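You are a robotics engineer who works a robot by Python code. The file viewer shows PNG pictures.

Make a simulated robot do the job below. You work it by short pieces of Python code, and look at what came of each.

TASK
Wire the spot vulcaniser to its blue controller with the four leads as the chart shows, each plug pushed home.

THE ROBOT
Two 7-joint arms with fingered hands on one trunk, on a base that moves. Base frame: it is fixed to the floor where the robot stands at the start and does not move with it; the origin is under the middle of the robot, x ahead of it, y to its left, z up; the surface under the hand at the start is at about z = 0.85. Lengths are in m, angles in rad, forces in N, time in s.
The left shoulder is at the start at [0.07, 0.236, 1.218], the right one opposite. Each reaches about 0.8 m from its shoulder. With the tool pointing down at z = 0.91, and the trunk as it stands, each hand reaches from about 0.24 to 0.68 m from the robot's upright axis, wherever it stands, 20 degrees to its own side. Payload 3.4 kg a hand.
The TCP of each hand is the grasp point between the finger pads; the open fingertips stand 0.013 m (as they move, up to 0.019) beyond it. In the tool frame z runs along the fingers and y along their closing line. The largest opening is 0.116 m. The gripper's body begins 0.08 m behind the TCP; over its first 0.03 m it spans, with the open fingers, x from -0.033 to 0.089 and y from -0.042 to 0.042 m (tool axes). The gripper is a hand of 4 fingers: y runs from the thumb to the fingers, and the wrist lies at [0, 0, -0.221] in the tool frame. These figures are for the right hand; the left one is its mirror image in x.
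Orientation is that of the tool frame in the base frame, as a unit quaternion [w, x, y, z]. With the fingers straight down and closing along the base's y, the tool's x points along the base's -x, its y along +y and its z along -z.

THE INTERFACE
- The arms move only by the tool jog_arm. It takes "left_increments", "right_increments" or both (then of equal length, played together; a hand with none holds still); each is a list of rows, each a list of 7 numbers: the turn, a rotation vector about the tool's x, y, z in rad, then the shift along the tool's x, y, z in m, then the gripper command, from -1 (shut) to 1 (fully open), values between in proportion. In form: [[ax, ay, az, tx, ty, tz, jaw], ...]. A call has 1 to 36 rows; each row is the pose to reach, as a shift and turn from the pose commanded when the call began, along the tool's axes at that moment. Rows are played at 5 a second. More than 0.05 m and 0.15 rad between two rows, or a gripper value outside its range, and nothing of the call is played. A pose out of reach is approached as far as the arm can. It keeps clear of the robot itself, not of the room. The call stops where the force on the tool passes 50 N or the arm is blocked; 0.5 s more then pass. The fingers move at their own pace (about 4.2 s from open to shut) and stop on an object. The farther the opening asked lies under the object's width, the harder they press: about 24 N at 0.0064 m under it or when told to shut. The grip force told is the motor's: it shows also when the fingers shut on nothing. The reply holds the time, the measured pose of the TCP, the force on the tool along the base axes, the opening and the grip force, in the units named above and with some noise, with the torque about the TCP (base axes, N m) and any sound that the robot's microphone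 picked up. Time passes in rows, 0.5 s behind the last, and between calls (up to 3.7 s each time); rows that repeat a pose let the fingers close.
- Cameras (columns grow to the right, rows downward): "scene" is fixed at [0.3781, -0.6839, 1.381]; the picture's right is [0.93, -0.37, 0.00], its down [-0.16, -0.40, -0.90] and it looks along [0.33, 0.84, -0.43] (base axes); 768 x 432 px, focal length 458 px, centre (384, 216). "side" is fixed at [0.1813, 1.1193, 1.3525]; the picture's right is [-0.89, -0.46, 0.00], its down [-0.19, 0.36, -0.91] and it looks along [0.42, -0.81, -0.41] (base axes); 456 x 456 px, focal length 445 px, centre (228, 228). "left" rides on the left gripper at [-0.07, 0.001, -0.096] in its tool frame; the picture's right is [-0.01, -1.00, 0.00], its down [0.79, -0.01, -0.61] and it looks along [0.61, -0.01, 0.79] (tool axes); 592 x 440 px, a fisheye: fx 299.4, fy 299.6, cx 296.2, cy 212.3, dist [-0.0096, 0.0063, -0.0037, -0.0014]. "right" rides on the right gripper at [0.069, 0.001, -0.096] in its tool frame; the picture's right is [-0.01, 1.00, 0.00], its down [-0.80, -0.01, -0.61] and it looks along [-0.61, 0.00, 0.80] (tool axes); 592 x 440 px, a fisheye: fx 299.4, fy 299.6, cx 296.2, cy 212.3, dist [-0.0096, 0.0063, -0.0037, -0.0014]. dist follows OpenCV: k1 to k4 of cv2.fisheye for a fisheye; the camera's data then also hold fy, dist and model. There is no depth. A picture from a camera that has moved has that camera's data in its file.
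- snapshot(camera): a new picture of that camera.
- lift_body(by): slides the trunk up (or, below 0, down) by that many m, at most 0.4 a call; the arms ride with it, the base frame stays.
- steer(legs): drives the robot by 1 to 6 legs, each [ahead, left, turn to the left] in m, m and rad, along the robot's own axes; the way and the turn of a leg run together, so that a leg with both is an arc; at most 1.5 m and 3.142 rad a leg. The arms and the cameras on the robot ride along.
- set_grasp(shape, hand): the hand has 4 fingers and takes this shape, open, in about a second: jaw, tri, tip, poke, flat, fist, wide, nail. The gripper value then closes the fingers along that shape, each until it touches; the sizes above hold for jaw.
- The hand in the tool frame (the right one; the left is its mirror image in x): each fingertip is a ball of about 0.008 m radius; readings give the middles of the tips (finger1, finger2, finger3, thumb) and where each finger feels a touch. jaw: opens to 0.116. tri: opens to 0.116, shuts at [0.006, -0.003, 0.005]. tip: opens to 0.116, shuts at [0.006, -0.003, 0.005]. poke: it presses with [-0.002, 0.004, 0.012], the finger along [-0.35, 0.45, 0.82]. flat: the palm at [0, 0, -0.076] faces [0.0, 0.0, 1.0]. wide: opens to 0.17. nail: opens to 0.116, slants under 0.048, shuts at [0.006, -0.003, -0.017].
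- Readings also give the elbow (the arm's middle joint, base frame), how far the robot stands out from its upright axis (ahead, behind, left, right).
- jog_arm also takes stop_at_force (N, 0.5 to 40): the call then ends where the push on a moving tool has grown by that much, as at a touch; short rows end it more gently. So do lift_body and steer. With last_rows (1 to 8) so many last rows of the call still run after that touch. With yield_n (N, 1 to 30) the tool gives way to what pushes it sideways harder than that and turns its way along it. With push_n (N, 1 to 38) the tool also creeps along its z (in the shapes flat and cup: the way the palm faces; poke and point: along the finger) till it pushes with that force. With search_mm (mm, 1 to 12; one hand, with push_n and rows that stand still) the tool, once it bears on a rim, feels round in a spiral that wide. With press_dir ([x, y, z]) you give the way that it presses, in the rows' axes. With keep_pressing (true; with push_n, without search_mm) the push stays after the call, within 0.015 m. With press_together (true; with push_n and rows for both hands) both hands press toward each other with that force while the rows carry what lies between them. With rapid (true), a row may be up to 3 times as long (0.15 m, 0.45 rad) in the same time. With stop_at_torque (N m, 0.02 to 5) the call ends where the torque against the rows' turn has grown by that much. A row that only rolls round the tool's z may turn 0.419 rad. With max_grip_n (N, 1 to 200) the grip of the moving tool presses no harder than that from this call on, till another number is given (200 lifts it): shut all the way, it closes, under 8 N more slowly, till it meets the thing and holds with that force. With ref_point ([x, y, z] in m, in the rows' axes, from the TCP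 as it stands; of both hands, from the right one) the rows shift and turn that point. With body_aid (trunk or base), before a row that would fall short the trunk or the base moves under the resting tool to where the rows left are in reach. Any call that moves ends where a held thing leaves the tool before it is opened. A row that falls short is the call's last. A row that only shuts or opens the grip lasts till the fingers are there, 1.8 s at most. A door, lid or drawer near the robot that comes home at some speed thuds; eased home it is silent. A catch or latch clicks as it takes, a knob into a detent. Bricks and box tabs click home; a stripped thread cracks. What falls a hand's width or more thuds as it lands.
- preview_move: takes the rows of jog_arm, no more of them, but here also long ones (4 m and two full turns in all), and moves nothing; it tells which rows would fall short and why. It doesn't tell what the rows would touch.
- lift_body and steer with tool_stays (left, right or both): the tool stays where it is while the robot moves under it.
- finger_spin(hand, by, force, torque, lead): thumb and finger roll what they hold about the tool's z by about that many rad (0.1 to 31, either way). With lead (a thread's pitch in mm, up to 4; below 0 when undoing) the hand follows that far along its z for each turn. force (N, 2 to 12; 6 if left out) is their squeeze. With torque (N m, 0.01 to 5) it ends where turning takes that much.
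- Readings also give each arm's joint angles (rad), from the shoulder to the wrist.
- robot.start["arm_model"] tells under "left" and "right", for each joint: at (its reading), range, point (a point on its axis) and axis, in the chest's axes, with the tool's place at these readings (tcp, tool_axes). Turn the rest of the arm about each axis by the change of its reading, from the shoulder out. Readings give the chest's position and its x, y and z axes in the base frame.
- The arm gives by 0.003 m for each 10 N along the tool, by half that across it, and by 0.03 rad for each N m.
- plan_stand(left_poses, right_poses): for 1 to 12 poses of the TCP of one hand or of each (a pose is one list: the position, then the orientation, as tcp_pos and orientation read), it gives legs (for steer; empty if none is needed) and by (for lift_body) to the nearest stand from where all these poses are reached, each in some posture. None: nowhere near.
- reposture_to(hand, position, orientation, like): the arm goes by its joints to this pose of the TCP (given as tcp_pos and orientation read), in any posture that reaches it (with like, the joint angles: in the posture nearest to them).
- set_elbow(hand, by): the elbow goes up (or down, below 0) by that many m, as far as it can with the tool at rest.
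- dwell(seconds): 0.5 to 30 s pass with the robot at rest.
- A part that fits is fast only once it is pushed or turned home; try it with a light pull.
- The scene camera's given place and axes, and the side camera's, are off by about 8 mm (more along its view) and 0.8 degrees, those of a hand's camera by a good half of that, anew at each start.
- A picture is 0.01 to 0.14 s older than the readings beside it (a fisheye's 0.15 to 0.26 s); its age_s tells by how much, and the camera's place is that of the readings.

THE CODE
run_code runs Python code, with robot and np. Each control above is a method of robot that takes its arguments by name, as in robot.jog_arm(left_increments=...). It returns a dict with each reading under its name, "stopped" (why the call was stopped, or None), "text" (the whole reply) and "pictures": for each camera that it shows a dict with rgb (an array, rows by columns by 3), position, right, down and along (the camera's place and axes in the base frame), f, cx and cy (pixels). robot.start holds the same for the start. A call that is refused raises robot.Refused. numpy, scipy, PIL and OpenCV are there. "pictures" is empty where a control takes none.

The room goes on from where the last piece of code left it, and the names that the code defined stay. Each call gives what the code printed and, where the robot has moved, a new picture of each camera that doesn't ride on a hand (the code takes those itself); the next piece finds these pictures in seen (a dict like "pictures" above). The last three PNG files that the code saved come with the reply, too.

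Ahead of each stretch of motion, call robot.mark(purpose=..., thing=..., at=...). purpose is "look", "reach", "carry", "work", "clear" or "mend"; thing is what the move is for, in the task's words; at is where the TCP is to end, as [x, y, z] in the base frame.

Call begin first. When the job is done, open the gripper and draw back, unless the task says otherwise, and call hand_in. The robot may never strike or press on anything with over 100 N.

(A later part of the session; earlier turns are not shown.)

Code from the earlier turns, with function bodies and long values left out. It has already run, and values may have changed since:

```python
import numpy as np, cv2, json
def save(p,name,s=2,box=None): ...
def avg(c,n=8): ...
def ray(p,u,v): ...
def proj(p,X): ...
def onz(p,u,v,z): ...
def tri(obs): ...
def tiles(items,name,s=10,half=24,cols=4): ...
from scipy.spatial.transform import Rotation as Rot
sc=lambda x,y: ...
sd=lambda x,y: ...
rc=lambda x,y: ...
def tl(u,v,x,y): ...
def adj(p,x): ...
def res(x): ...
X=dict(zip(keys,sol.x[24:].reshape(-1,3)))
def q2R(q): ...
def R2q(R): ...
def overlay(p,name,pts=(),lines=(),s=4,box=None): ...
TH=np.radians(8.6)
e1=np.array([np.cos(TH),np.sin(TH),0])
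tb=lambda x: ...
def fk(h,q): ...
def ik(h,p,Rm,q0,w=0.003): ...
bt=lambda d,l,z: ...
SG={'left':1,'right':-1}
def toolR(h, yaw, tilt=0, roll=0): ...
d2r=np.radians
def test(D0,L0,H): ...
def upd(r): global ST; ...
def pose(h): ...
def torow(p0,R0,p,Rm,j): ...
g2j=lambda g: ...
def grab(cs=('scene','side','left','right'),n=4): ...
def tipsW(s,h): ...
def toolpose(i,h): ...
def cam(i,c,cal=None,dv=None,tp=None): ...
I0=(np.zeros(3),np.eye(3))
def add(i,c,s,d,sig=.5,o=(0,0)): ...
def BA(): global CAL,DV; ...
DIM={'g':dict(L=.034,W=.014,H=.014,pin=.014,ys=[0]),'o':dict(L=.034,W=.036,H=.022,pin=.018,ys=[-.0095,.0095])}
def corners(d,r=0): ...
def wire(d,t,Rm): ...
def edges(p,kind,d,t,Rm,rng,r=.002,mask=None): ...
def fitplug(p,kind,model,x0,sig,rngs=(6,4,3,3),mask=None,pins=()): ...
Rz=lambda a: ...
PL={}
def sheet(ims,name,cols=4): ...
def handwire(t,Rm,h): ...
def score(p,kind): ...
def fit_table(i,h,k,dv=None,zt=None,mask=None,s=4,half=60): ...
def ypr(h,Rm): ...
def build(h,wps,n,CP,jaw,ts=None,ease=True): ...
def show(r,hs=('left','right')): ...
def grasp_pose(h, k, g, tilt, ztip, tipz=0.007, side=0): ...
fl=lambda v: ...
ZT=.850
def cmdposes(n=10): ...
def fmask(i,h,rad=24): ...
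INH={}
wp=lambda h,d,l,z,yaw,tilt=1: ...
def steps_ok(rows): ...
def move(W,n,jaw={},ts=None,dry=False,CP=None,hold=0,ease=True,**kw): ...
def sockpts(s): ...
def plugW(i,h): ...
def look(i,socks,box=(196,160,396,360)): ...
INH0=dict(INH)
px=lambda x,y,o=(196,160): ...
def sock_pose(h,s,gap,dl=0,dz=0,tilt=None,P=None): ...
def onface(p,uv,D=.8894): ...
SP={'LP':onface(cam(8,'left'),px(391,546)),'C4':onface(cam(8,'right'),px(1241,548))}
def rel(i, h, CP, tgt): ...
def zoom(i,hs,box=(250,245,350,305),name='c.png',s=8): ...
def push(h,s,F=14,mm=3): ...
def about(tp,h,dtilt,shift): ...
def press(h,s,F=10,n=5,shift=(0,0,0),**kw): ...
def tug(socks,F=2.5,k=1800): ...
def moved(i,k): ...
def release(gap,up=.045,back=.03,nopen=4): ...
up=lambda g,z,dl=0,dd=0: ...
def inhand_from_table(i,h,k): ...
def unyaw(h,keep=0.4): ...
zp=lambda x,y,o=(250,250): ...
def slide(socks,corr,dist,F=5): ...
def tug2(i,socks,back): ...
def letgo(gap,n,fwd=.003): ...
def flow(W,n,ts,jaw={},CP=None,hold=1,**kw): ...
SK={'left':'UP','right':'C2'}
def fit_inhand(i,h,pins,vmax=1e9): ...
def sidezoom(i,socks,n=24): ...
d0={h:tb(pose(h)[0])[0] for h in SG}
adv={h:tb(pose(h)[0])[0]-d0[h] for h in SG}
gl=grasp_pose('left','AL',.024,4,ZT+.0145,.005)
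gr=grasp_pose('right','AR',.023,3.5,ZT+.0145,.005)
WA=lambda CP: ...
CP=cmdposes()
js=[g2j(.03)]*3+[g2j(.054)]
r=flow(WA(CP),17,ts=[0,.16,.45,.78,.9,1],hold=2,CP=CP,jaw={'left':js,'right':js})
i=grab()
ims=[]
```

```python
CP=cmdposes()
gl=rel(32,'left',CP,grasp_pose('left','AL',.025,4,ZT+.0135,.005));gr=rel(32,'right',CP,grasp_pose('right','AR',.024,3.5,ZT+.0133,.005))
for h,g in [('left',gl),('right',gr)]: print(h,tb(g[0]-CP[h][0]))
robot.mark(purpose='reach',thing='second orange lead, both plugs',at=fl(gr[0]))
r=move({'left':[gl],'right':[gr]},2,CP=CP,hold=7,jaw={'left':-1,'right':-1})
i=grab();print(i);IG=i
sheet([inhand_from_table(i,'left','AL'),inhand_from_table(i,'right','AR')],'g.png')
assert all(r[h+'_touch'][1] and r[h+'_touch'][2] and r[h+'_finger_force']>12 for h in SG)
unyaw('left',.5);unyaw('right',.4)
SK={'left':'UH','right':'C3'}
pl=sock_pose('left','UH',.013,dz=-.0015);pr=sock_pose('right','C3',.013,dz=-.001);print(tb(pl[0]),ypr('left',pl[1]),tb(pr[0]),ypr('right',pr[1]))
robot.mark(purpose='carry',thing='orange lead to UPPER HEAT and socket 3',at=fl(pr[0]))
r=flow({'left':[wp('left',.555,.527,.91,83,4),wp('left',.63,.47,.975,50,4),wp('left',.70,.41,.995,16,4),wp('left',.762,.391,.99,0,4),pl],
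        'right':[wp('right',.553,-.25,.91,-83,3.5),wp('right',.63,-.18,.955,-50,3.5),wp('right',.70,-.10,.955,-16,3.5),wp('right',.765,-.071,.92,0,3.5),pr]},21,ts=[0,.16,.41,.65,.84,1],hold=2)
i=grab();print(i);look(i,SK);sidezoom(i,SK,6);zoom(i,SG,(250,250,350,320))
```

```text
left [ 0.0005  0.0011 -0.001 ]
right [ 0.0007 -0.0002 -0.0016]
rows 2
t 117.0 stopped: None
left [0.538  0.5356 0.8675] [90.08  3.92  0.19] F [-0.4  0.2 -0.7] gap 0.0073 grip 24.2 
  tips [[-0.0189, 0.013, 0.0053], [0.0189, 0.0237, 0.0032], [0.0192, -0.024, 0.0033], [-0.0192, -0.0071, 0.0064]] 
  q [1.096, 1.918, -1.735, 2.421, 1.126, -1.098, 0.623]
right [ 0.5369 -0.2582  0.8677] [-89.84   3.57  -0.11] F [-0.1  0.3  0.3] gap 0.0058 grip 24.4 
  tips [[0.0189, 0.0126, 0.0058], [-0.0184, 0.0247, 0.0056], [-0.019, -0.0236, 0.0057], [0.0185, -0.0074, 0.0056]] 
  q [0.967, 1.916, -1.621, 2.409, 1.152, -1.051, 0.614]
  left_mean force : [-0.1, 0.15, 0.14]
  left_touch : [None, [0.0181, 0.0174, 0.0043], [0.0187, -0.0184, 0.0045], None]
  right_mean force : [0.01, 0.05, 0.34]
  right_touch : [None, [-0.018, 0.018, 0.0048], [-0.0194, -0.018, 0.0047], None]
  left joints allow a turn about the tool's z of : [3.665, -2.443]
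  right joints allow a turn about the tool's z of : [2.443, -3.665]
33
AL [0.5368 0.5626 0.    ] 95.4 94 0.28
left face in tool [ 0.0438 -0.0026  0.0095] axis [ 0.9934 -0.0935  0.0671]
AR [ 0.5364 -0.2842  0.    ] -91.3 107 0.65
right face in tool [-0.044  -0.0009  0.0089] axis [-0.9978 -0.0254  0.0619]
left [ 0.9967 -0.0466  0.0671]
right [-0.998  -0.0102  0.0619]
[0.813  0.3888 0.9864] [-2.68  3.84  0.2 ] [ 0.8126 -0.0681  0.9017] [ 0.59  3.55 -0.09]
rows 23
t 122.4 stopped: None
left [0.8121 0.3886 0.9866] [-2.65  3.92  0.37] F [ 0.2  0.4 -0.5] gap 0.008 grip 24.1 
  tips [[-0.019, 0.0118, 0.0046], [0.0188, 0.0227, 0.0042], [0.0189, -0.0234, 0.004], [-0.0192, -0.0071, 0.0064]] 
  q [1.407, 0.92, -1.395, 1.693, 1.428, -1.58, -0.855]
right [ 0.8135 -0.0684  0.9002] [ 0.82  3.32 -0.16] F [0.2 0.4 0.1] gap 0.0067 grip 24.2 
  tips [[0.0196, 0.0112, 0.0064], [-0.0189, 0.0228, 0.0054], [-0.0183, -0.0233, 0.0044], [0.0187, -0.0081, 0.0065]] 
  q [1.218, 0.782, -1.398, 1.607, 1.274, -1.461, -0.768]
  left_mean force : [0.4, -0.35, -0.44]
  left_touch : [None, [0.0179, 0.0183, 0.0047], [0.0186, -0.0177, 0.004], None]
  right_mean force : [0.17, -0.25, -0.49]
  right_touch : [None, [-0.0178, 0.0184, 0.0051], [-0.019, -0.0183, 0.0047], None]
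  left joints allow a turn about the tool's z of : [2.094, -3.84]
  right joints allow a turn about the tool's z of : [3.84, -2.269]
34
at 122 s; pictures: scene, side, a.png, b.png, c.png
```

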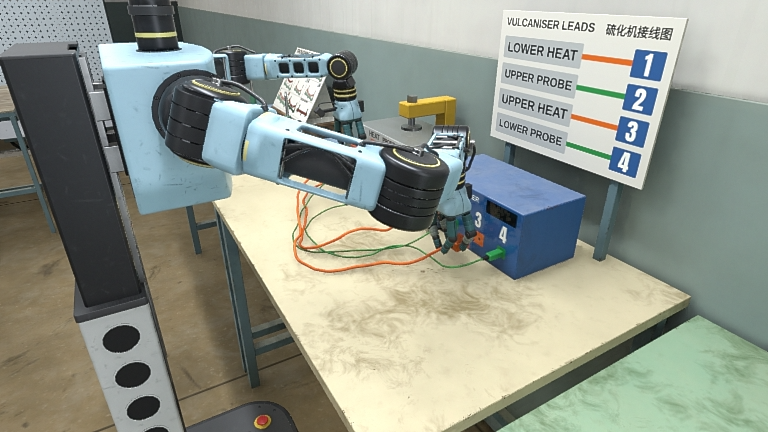

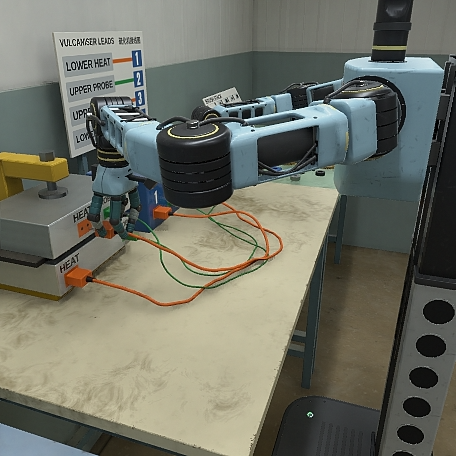

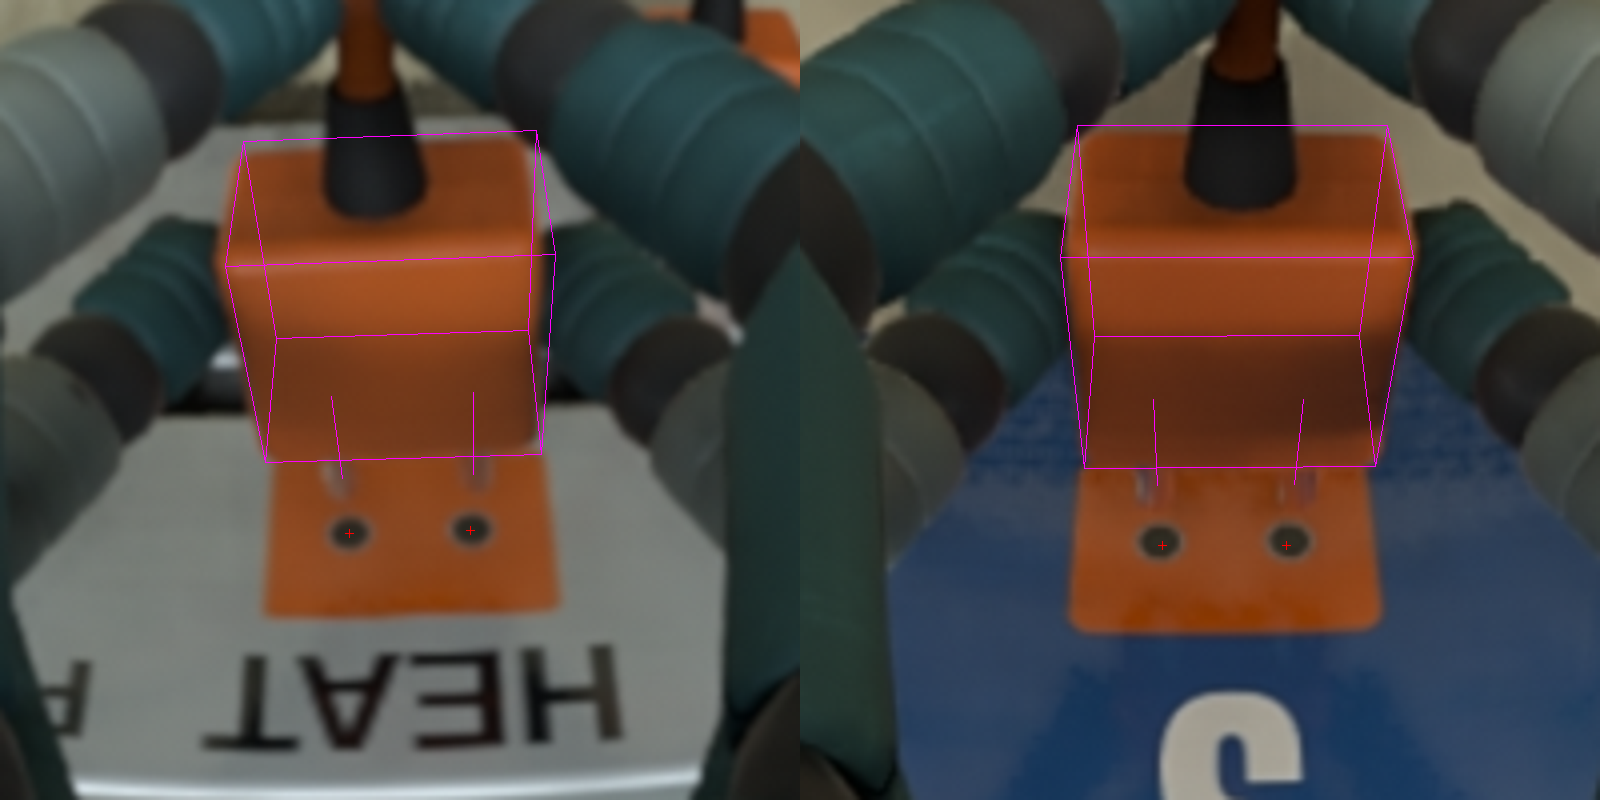

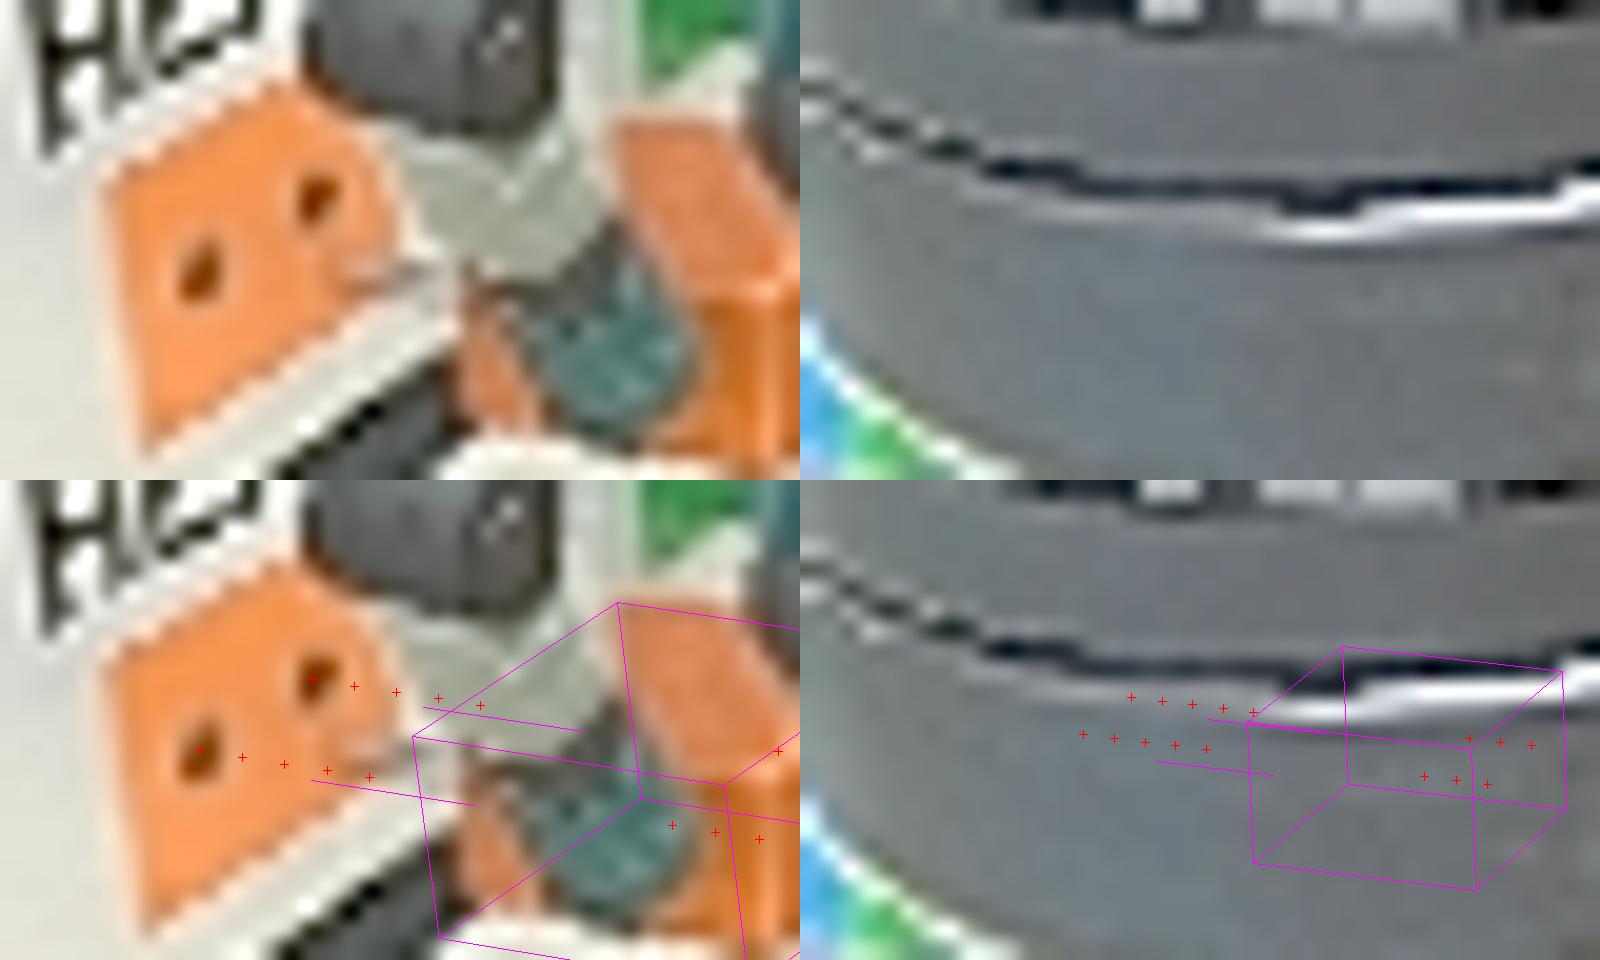

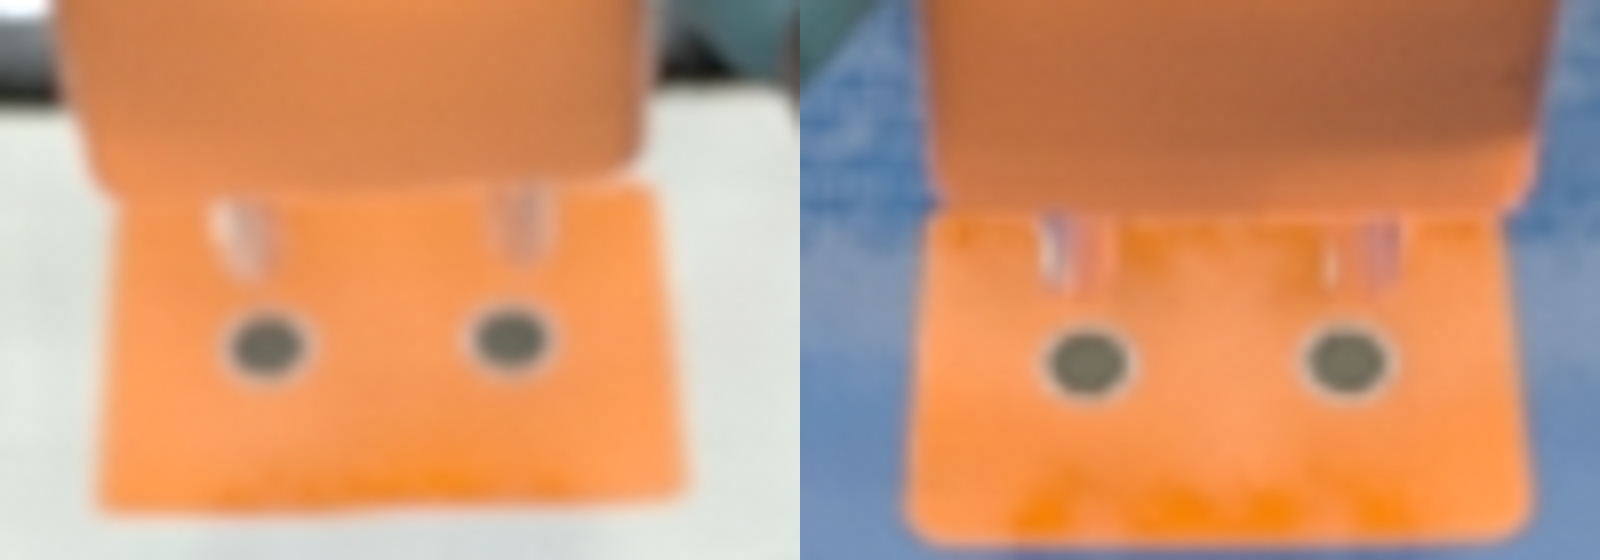

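```python
def fit_inhand(i,h,pins,vmax=1e9,up=.001,fw=-.001):
    o0,Rp0,kind=INH0[h];p=cam(i,h,tp=I0);d=DIM[kind];c=np.array([SG[h]*.019,0,.0045]);m=fmask(i,h)
    def model(x):
        dR=Rot.from_rotvec(Rp0@x[1:4]).as_matrix();return d,c+dR@(o0-c)+Rp0@np.array([fw+x[5],x[0],up+x[4]]),dR@Rp0
    x,n,e=fitplug(p,kind,model,np.zeros(6),np.array([.001,.02,.08,.05,.0002,.0002]),mask=lambda u:m(u) or u[1]>vmax,pins=list(pins)*2,rngs=(5,4,3,3))
    print(h,'in-hand side,up,fw',x[[0,4,5]],'roll,nose-down,yaw',np.degrees(x[1:4]).round(1),n,round(e,2));INH[h]=(*model(x)[1:],kind)
fit_inhand(34,'left',[(-.0096,zp(253,270)),(.0096,zp(523,254))],268);fit_inhand(34,'right',[(-.0096,zp(1080,283)),(.0096,zp(1362,282))],270)
SP['UH']=onface(cam(34,'left'),zp(390,343));SP['C3']=onface(cam(34,'right'),zp(1217.5,362.5))
CP=cmdposes()
for h,s in SK.items():
    g=sock_pose(h,s,.002,P=SP[s]);d,t,Rm=plugW(34,h);print(s,tb(SP[s]),tb(X[s]),'tip',tb(t+Rm@[.019,0,0]),'move',tb(g[0]-toolpose(34,h)[0]),ypr(h,g[1]),ypr(h,toolpose(34,h)[1]),'cmd',tb(CP[h][0]),'est',tb(toolpose(34,h)[0]))
def fixzoom(i,items,n=12):
    ims=[];ims2=[]
    for c,h,s in items:
        p=cam(i,c);p['rgb']=avg(c,n)['rgb'];u,v=proj(p,X[s]-.028*e1)[0].astype(int);box=(u-25,v-17,u+25,v+17);q=dict(p);a=p['rgb'][box[1]:box[3],box[0]:box[2]];q['rgb']=255*np.clip(p['rgb']/np.percentile(a,99),0,1)**.7
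        ims.append(overlay(q,None,s=16,box=box));ims2.append(overlay(q,None,[x-e1*d for x in sockpts(s) for d in(0,.005,.01,.015,.02,.025)],wire(*plugW(i,h)),s=16,box=box))
    sheet(ims+ims2,'b.png',2)
look(34,SK);FZ=[('side','left','UH'),('scene','right','C3')];fixzoom(34,FZ)
```

```text
left in-hand side,up,fw [-0.0011 -0.      0.0002] roll,nose-down,yaw [-0.1 -2.8  1.7] 53 0.11
right in-hand side,up,fw [ 0.0002  0.0001 -0.0002] roll,nose-down,yaw [ 0.6 -3.1 -0.3] 60 0.09
UH [0.8894 0.3896 0.9812] [0.8894 0.3894 0.9814] tip [0.8756 0.3898 0.9833] move [0.0121 0.0018 0.0009] [-4.41  1.04  0.16] [-2.6   3.79  0.38] cmd [0.8133 0.3888 0.9867] est [0.8129 0.3889 0.9867]
C3 [ 0.8894 -0.0685  0.8955] [ 0.8891 -0.0686  0.8965] tip [ 0.8761 -0.0686  0.8976] move [ 0.0115 -0.0001  0.001 ] [ 0.94  0.4  -0.68] [ 0.7   3.32 -0.07] cmd [ 0.8137 -0.0675  0.9017] est [ 0.8137 -0.0682  0.9005]
at 122 s; pictures: scene, side, a.png, b.png
```

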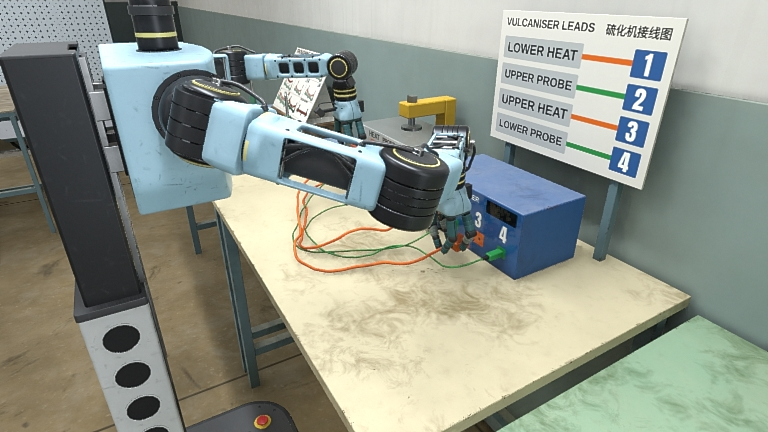

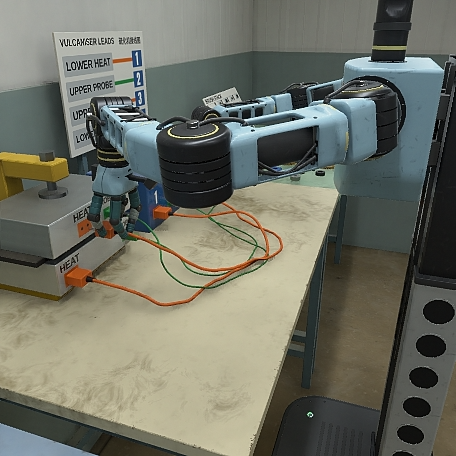

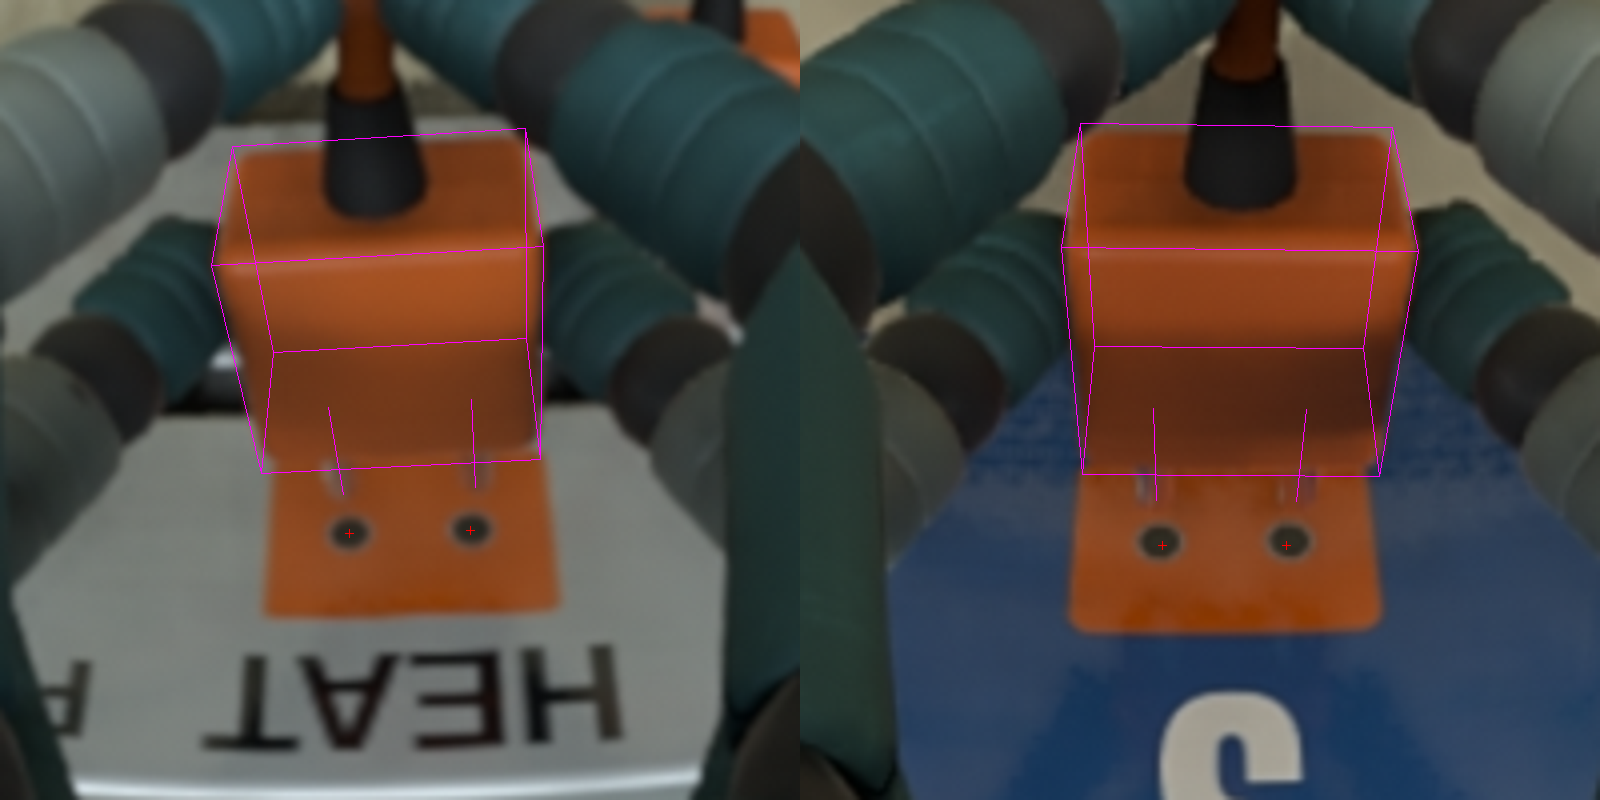

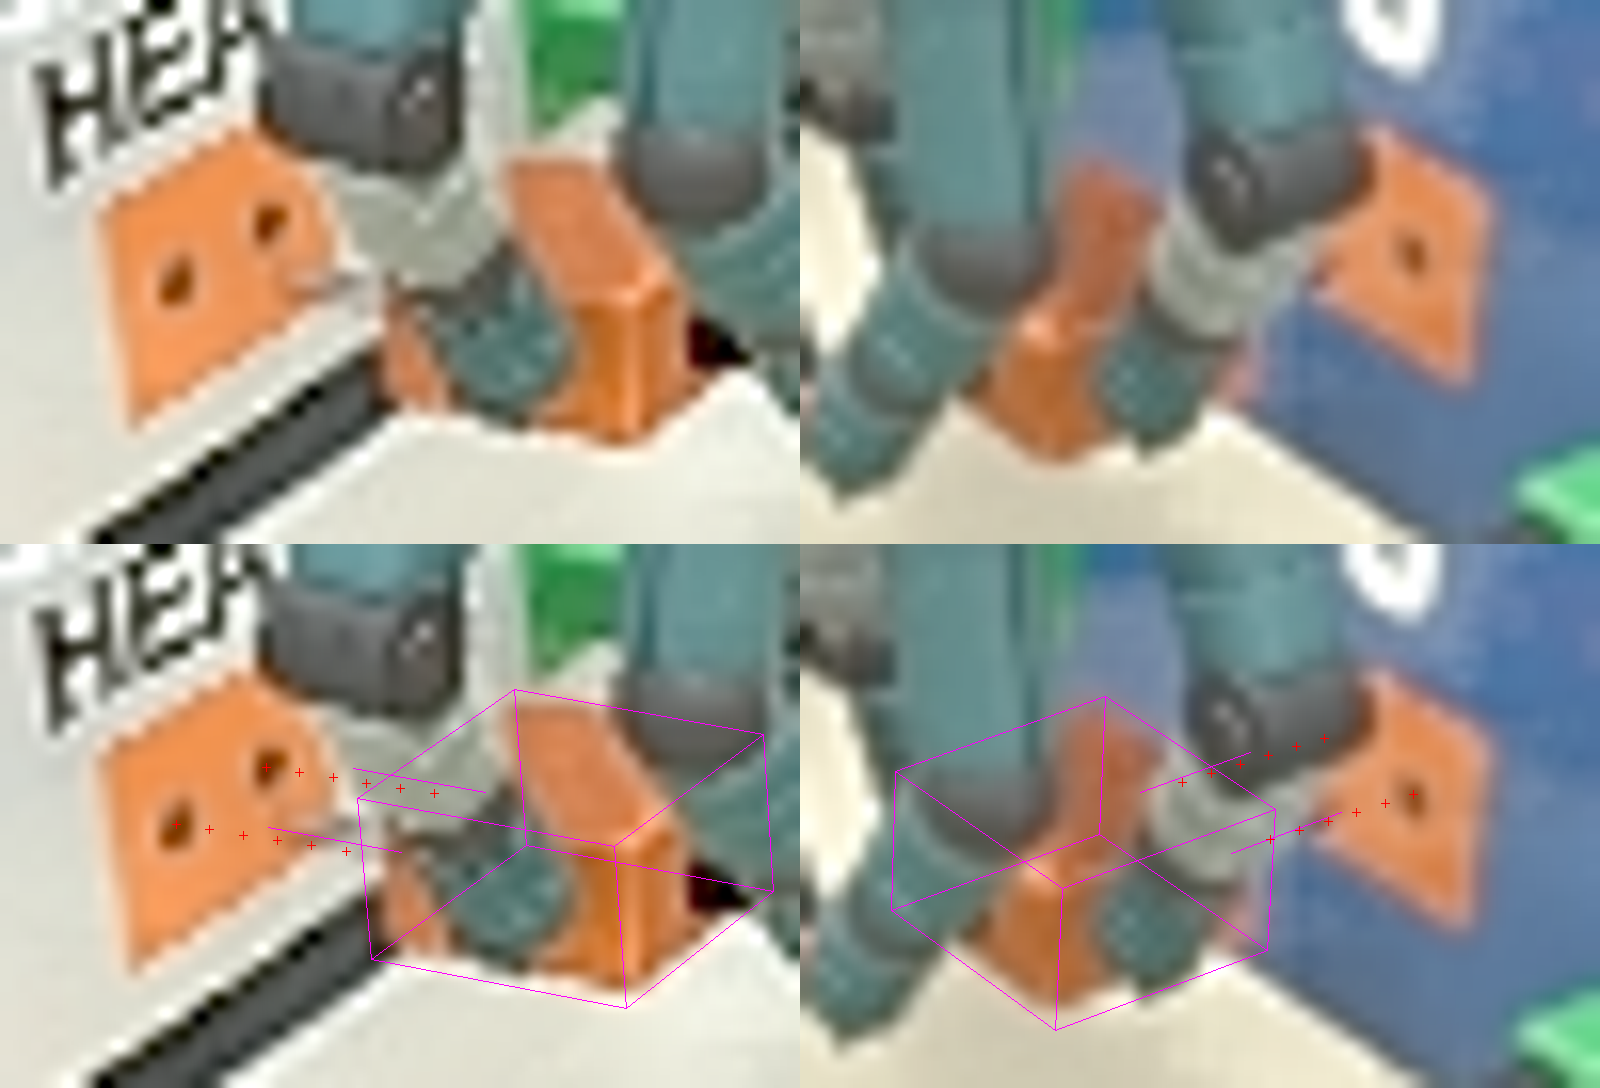

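```python
G={'left':rel(34,'left',CP,sock_pose('left','UH',.0015,dz=-.0006,tilt=1.6,P=SP['UH'])),'right':rel(34,'right',CP,sock_pose('right','C3',.0015,dz=-.0002,tilt=1.4,P=SP['C3']))}
robot.mark(purpose='carry',thing='orange lead to UPPER HEAT and socket 3',at=fl(G['right'][0]))
r=move({h:[G[h]] for h in G},3,CP=CP,hold=1)
i=grab();print(i,tb(plugW(i,'left')[1]),tb(plugW(i,'right')[1]));fixzoom(i,FZ,4);zoom(i,SG,(250,250,350,320))
```

```text
rows 3
t 123.4 stopped: None
left [0.825  0.3914 0.9867] [-4.25  1.73  0.28] F [ 0.1 -0.5 -0.9] gap 0.008 grip 24.0 
  tips [[-0.019, 0.0118, 0.0046], [0.0188, 0.0227, 0.0042], [0.0189, -0.0234, 0.004], [-0.0192, -0.0071, 0.0064]] 
  q [1.414, 0.866, -1.393, 1.585, 1.449, -1.606, -0.937]
right [ 0.8263 -0.0688  0.9008] [ 0.7   1.68 -0.6 ] F [ 0.6 -0.6 -0.1] gap 0.0067 grip 23.9 
  tips [[0.0196, 0.0112, 0.0064], [-0.0189, 0.0228, 0.0054], [-0.0183, -0.0233, 0.0044], [0.0187, -0.0081, 0.0065]] 
  q [1.232, 0.728, -1.395, 1.513, 1.295, -1.489, -0.812]
  left_touch : [None, [0.0181, 0.0185, 0.0037], [0.0185, -0.018, 0.0044], None]
  right_touch : [None, [-0.0181, 0.0184, 0.0054], [-0.0194, -0.018, 0.0053], None]
  left joints allow a turn about the tool's z of : [1.92, -4.014]
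  right joints allow a turn about the tool's z of : [3.84, -2.094]
35 [0.8693 0.3901 0.981 ] [ 0.8696 -0.0688  0.8961]
at 123 s; pictures: scene, side, b.png, c.png
```

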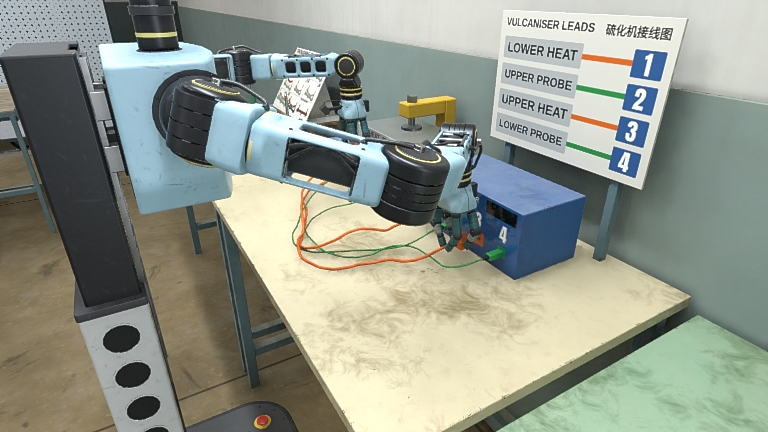

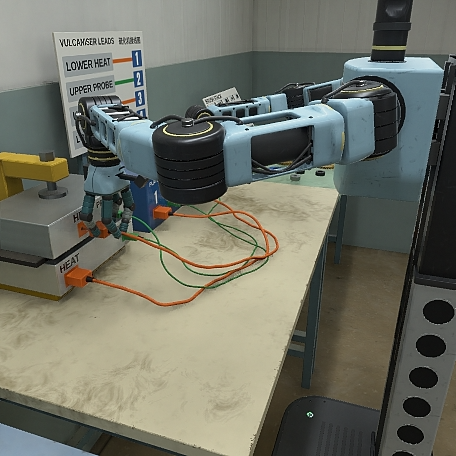

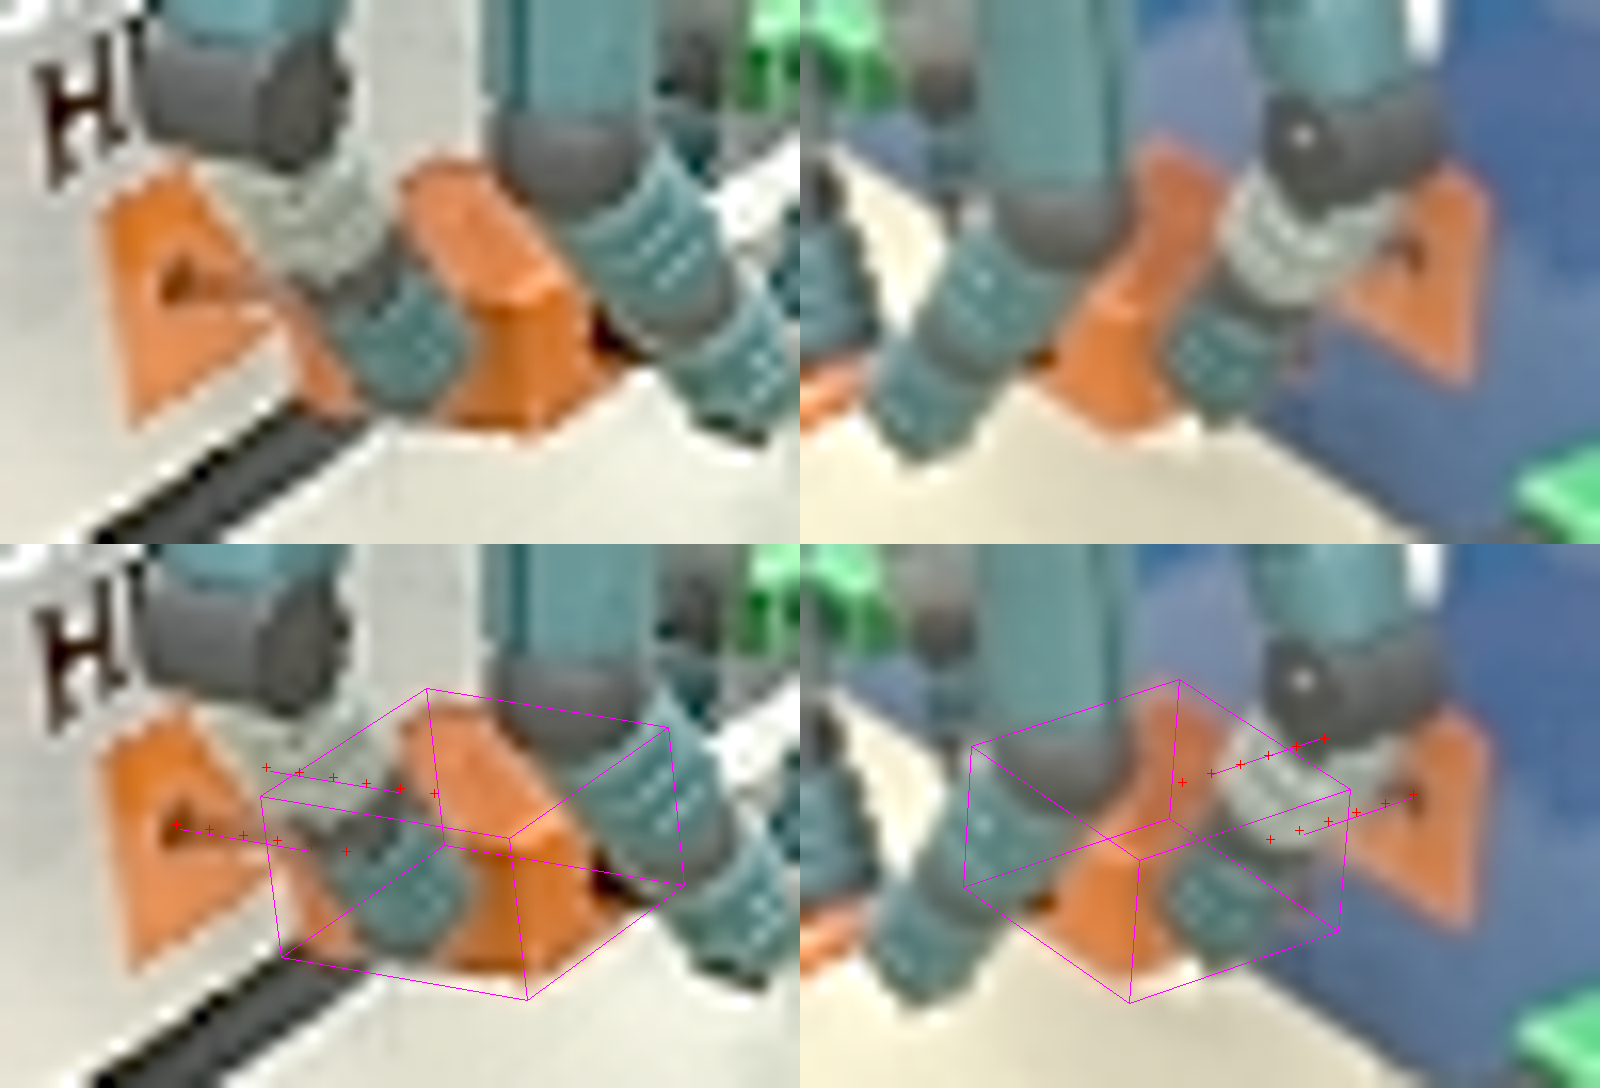

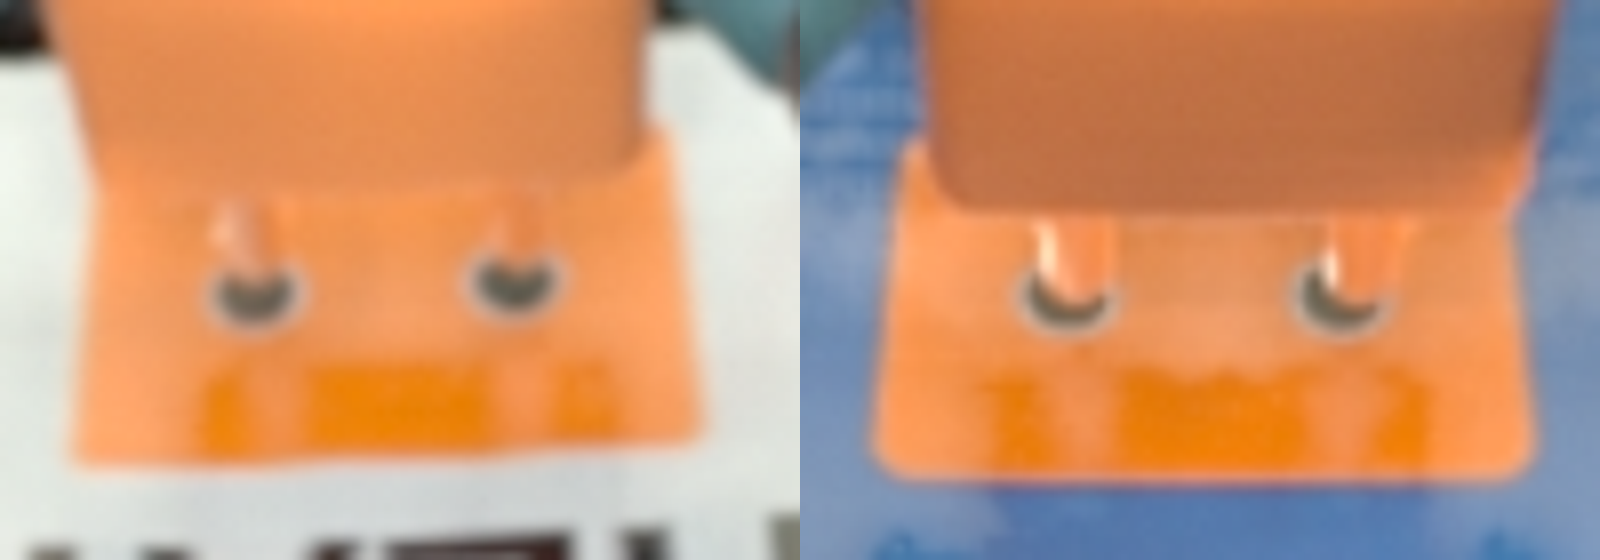

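```python
d0={h:tb(pose(h)[0])[0] for h in SG}
r=slide(SK,{'left':(-.0001,0),'right':(-.001,-.0004)},.013,F=8)
adv={h:tb(pose(h)[0])[0]-d0[h] for h in SG};print(adv)
if min(adv.values())>.0075:
    r=press('left','UH',25,15)
    r=press('right','C3',25,15)
i=grab();print(i,tb(plugW(i,'left')[1]),tb(plugW(i,'right')[1]));look(i,SK);zoom(i,SG,(250,240,350,310))
```

```text
rows 5
t 125.0 stopped: None
left [0.8363 0.3907 0.9859] [-4.47  1.49  0.06] F [-7.   0.5 -0.8] gap 0.008 grip 23.8 
  tips [[-0.019, 0.0118, 0.0046], [0.0188, 0.0227, 0.0042], [0.0189, -0.0234, 0.004], [-0.0192, -0.0071, 0.0064]] 
  q [1.417, 0.822, -1.393, 1.506, 1.445, -1.607, -0.974]
right [ 0.8348 -0.0695  0.9015] [ 0.81  1.46 -0.46] F [-6.6 -0.5 -0.8] gap 0.0067 grip 24.4 
  tips [[0.0196, 0.0112, 0.0064], [-0.0189, 0.0228, 0.0054], [-0.0183, -0.0233, 0.0044], [0.0187, -0.0081, 0.0065]] 
  q [1.237, 0.689, -1.391, 1.436, 1.299, -1.487, -0.852]
  left_touch : [None, [0.0178, 0.0179, 0.0042], [0.0185, -0.0181, 0.0044], None]
  right_touch : [None, [-0.0185, 0.018, 0.0052], [-0.0195, -0.018, 0.0053], None]
  left joints allow a turn about the tool's z of : [1.92, -4.014]
  right joints allow a turn about the tool's z of : [4.712, -2.094]
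{'left': np.float64(0.011322482449274918), 'right': np.float64(0.008494150444965709)}
t 128.3 stopped: None
left [0.8496 0.3903 0.9871] [-4.47  1.26 -0.05] F [-24.1   1.5   1.2] gap 0.008 grip 23.9 
  tips [[-0.019, 0.0118, 0.0046], [0.0188, 0.0227, 0.0042], [0.0189, -0.0234, 0.004], [-0.0192, -0.0071, 0.0064]] 
  q [1.421, 0.768, -1.391, 1.408, 1.443, -1.609, -1.021]
  left_mean force : [-14.3, -1.96, -0.04]
  left_touch : [None, [0.0182, 0.0183, 0.0044], [0.0197, -0.0185, 0.0024], None]
  right_mean force : [-1.48, -0.36, -2.24]
  right_touch : [None, [-0.0184, 0.0183, 0.0047], [-0.0192, -0.0182, 0.005], None]
  left joints allow a turn about the tool's z of : [1.92, -4.014]
  heard : snap
t 131.5 stopped: None
right [ 0.8482 -0.0684  0.9025] [ 0.81  1.1  -0.55] F [-25.8  -1.7  -2.1] gap 0.0065 grip 24.7 
  tips [[0.0197, 0.01, 0.0057], [-0.0188, 0.0225, 0.0052], [-0.0183, -0.0233, 0.0044], [0.0187, -0.0081, 0.0065]] 
  q [1.248, 0.623, -1.386, 1.311, 1.304, -1.491, -0.915]
  left_mean force : [-17.54, -1.33, -2.12]
  left_touch : [None, [0.018, 0.0184, 0.0047], [0.0192, -0.0178, 0.0045], None]
  right_mean force : [-15.88, -2.98, -1.8]
  right_touch : [None, [-0.0179, 0.0177, 0.0047], [-0.0194, -0.018, 0.0051], None]
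  right joints allow a turn about the tool's z of : [4.014, -2.094]
  heard : snap
36 [0.8924 0.3897 0.9807] [ 0.8917 -0.0685  0.8971]
at 132 s; pictures: scene, side, a.png, b.png, c.png
```

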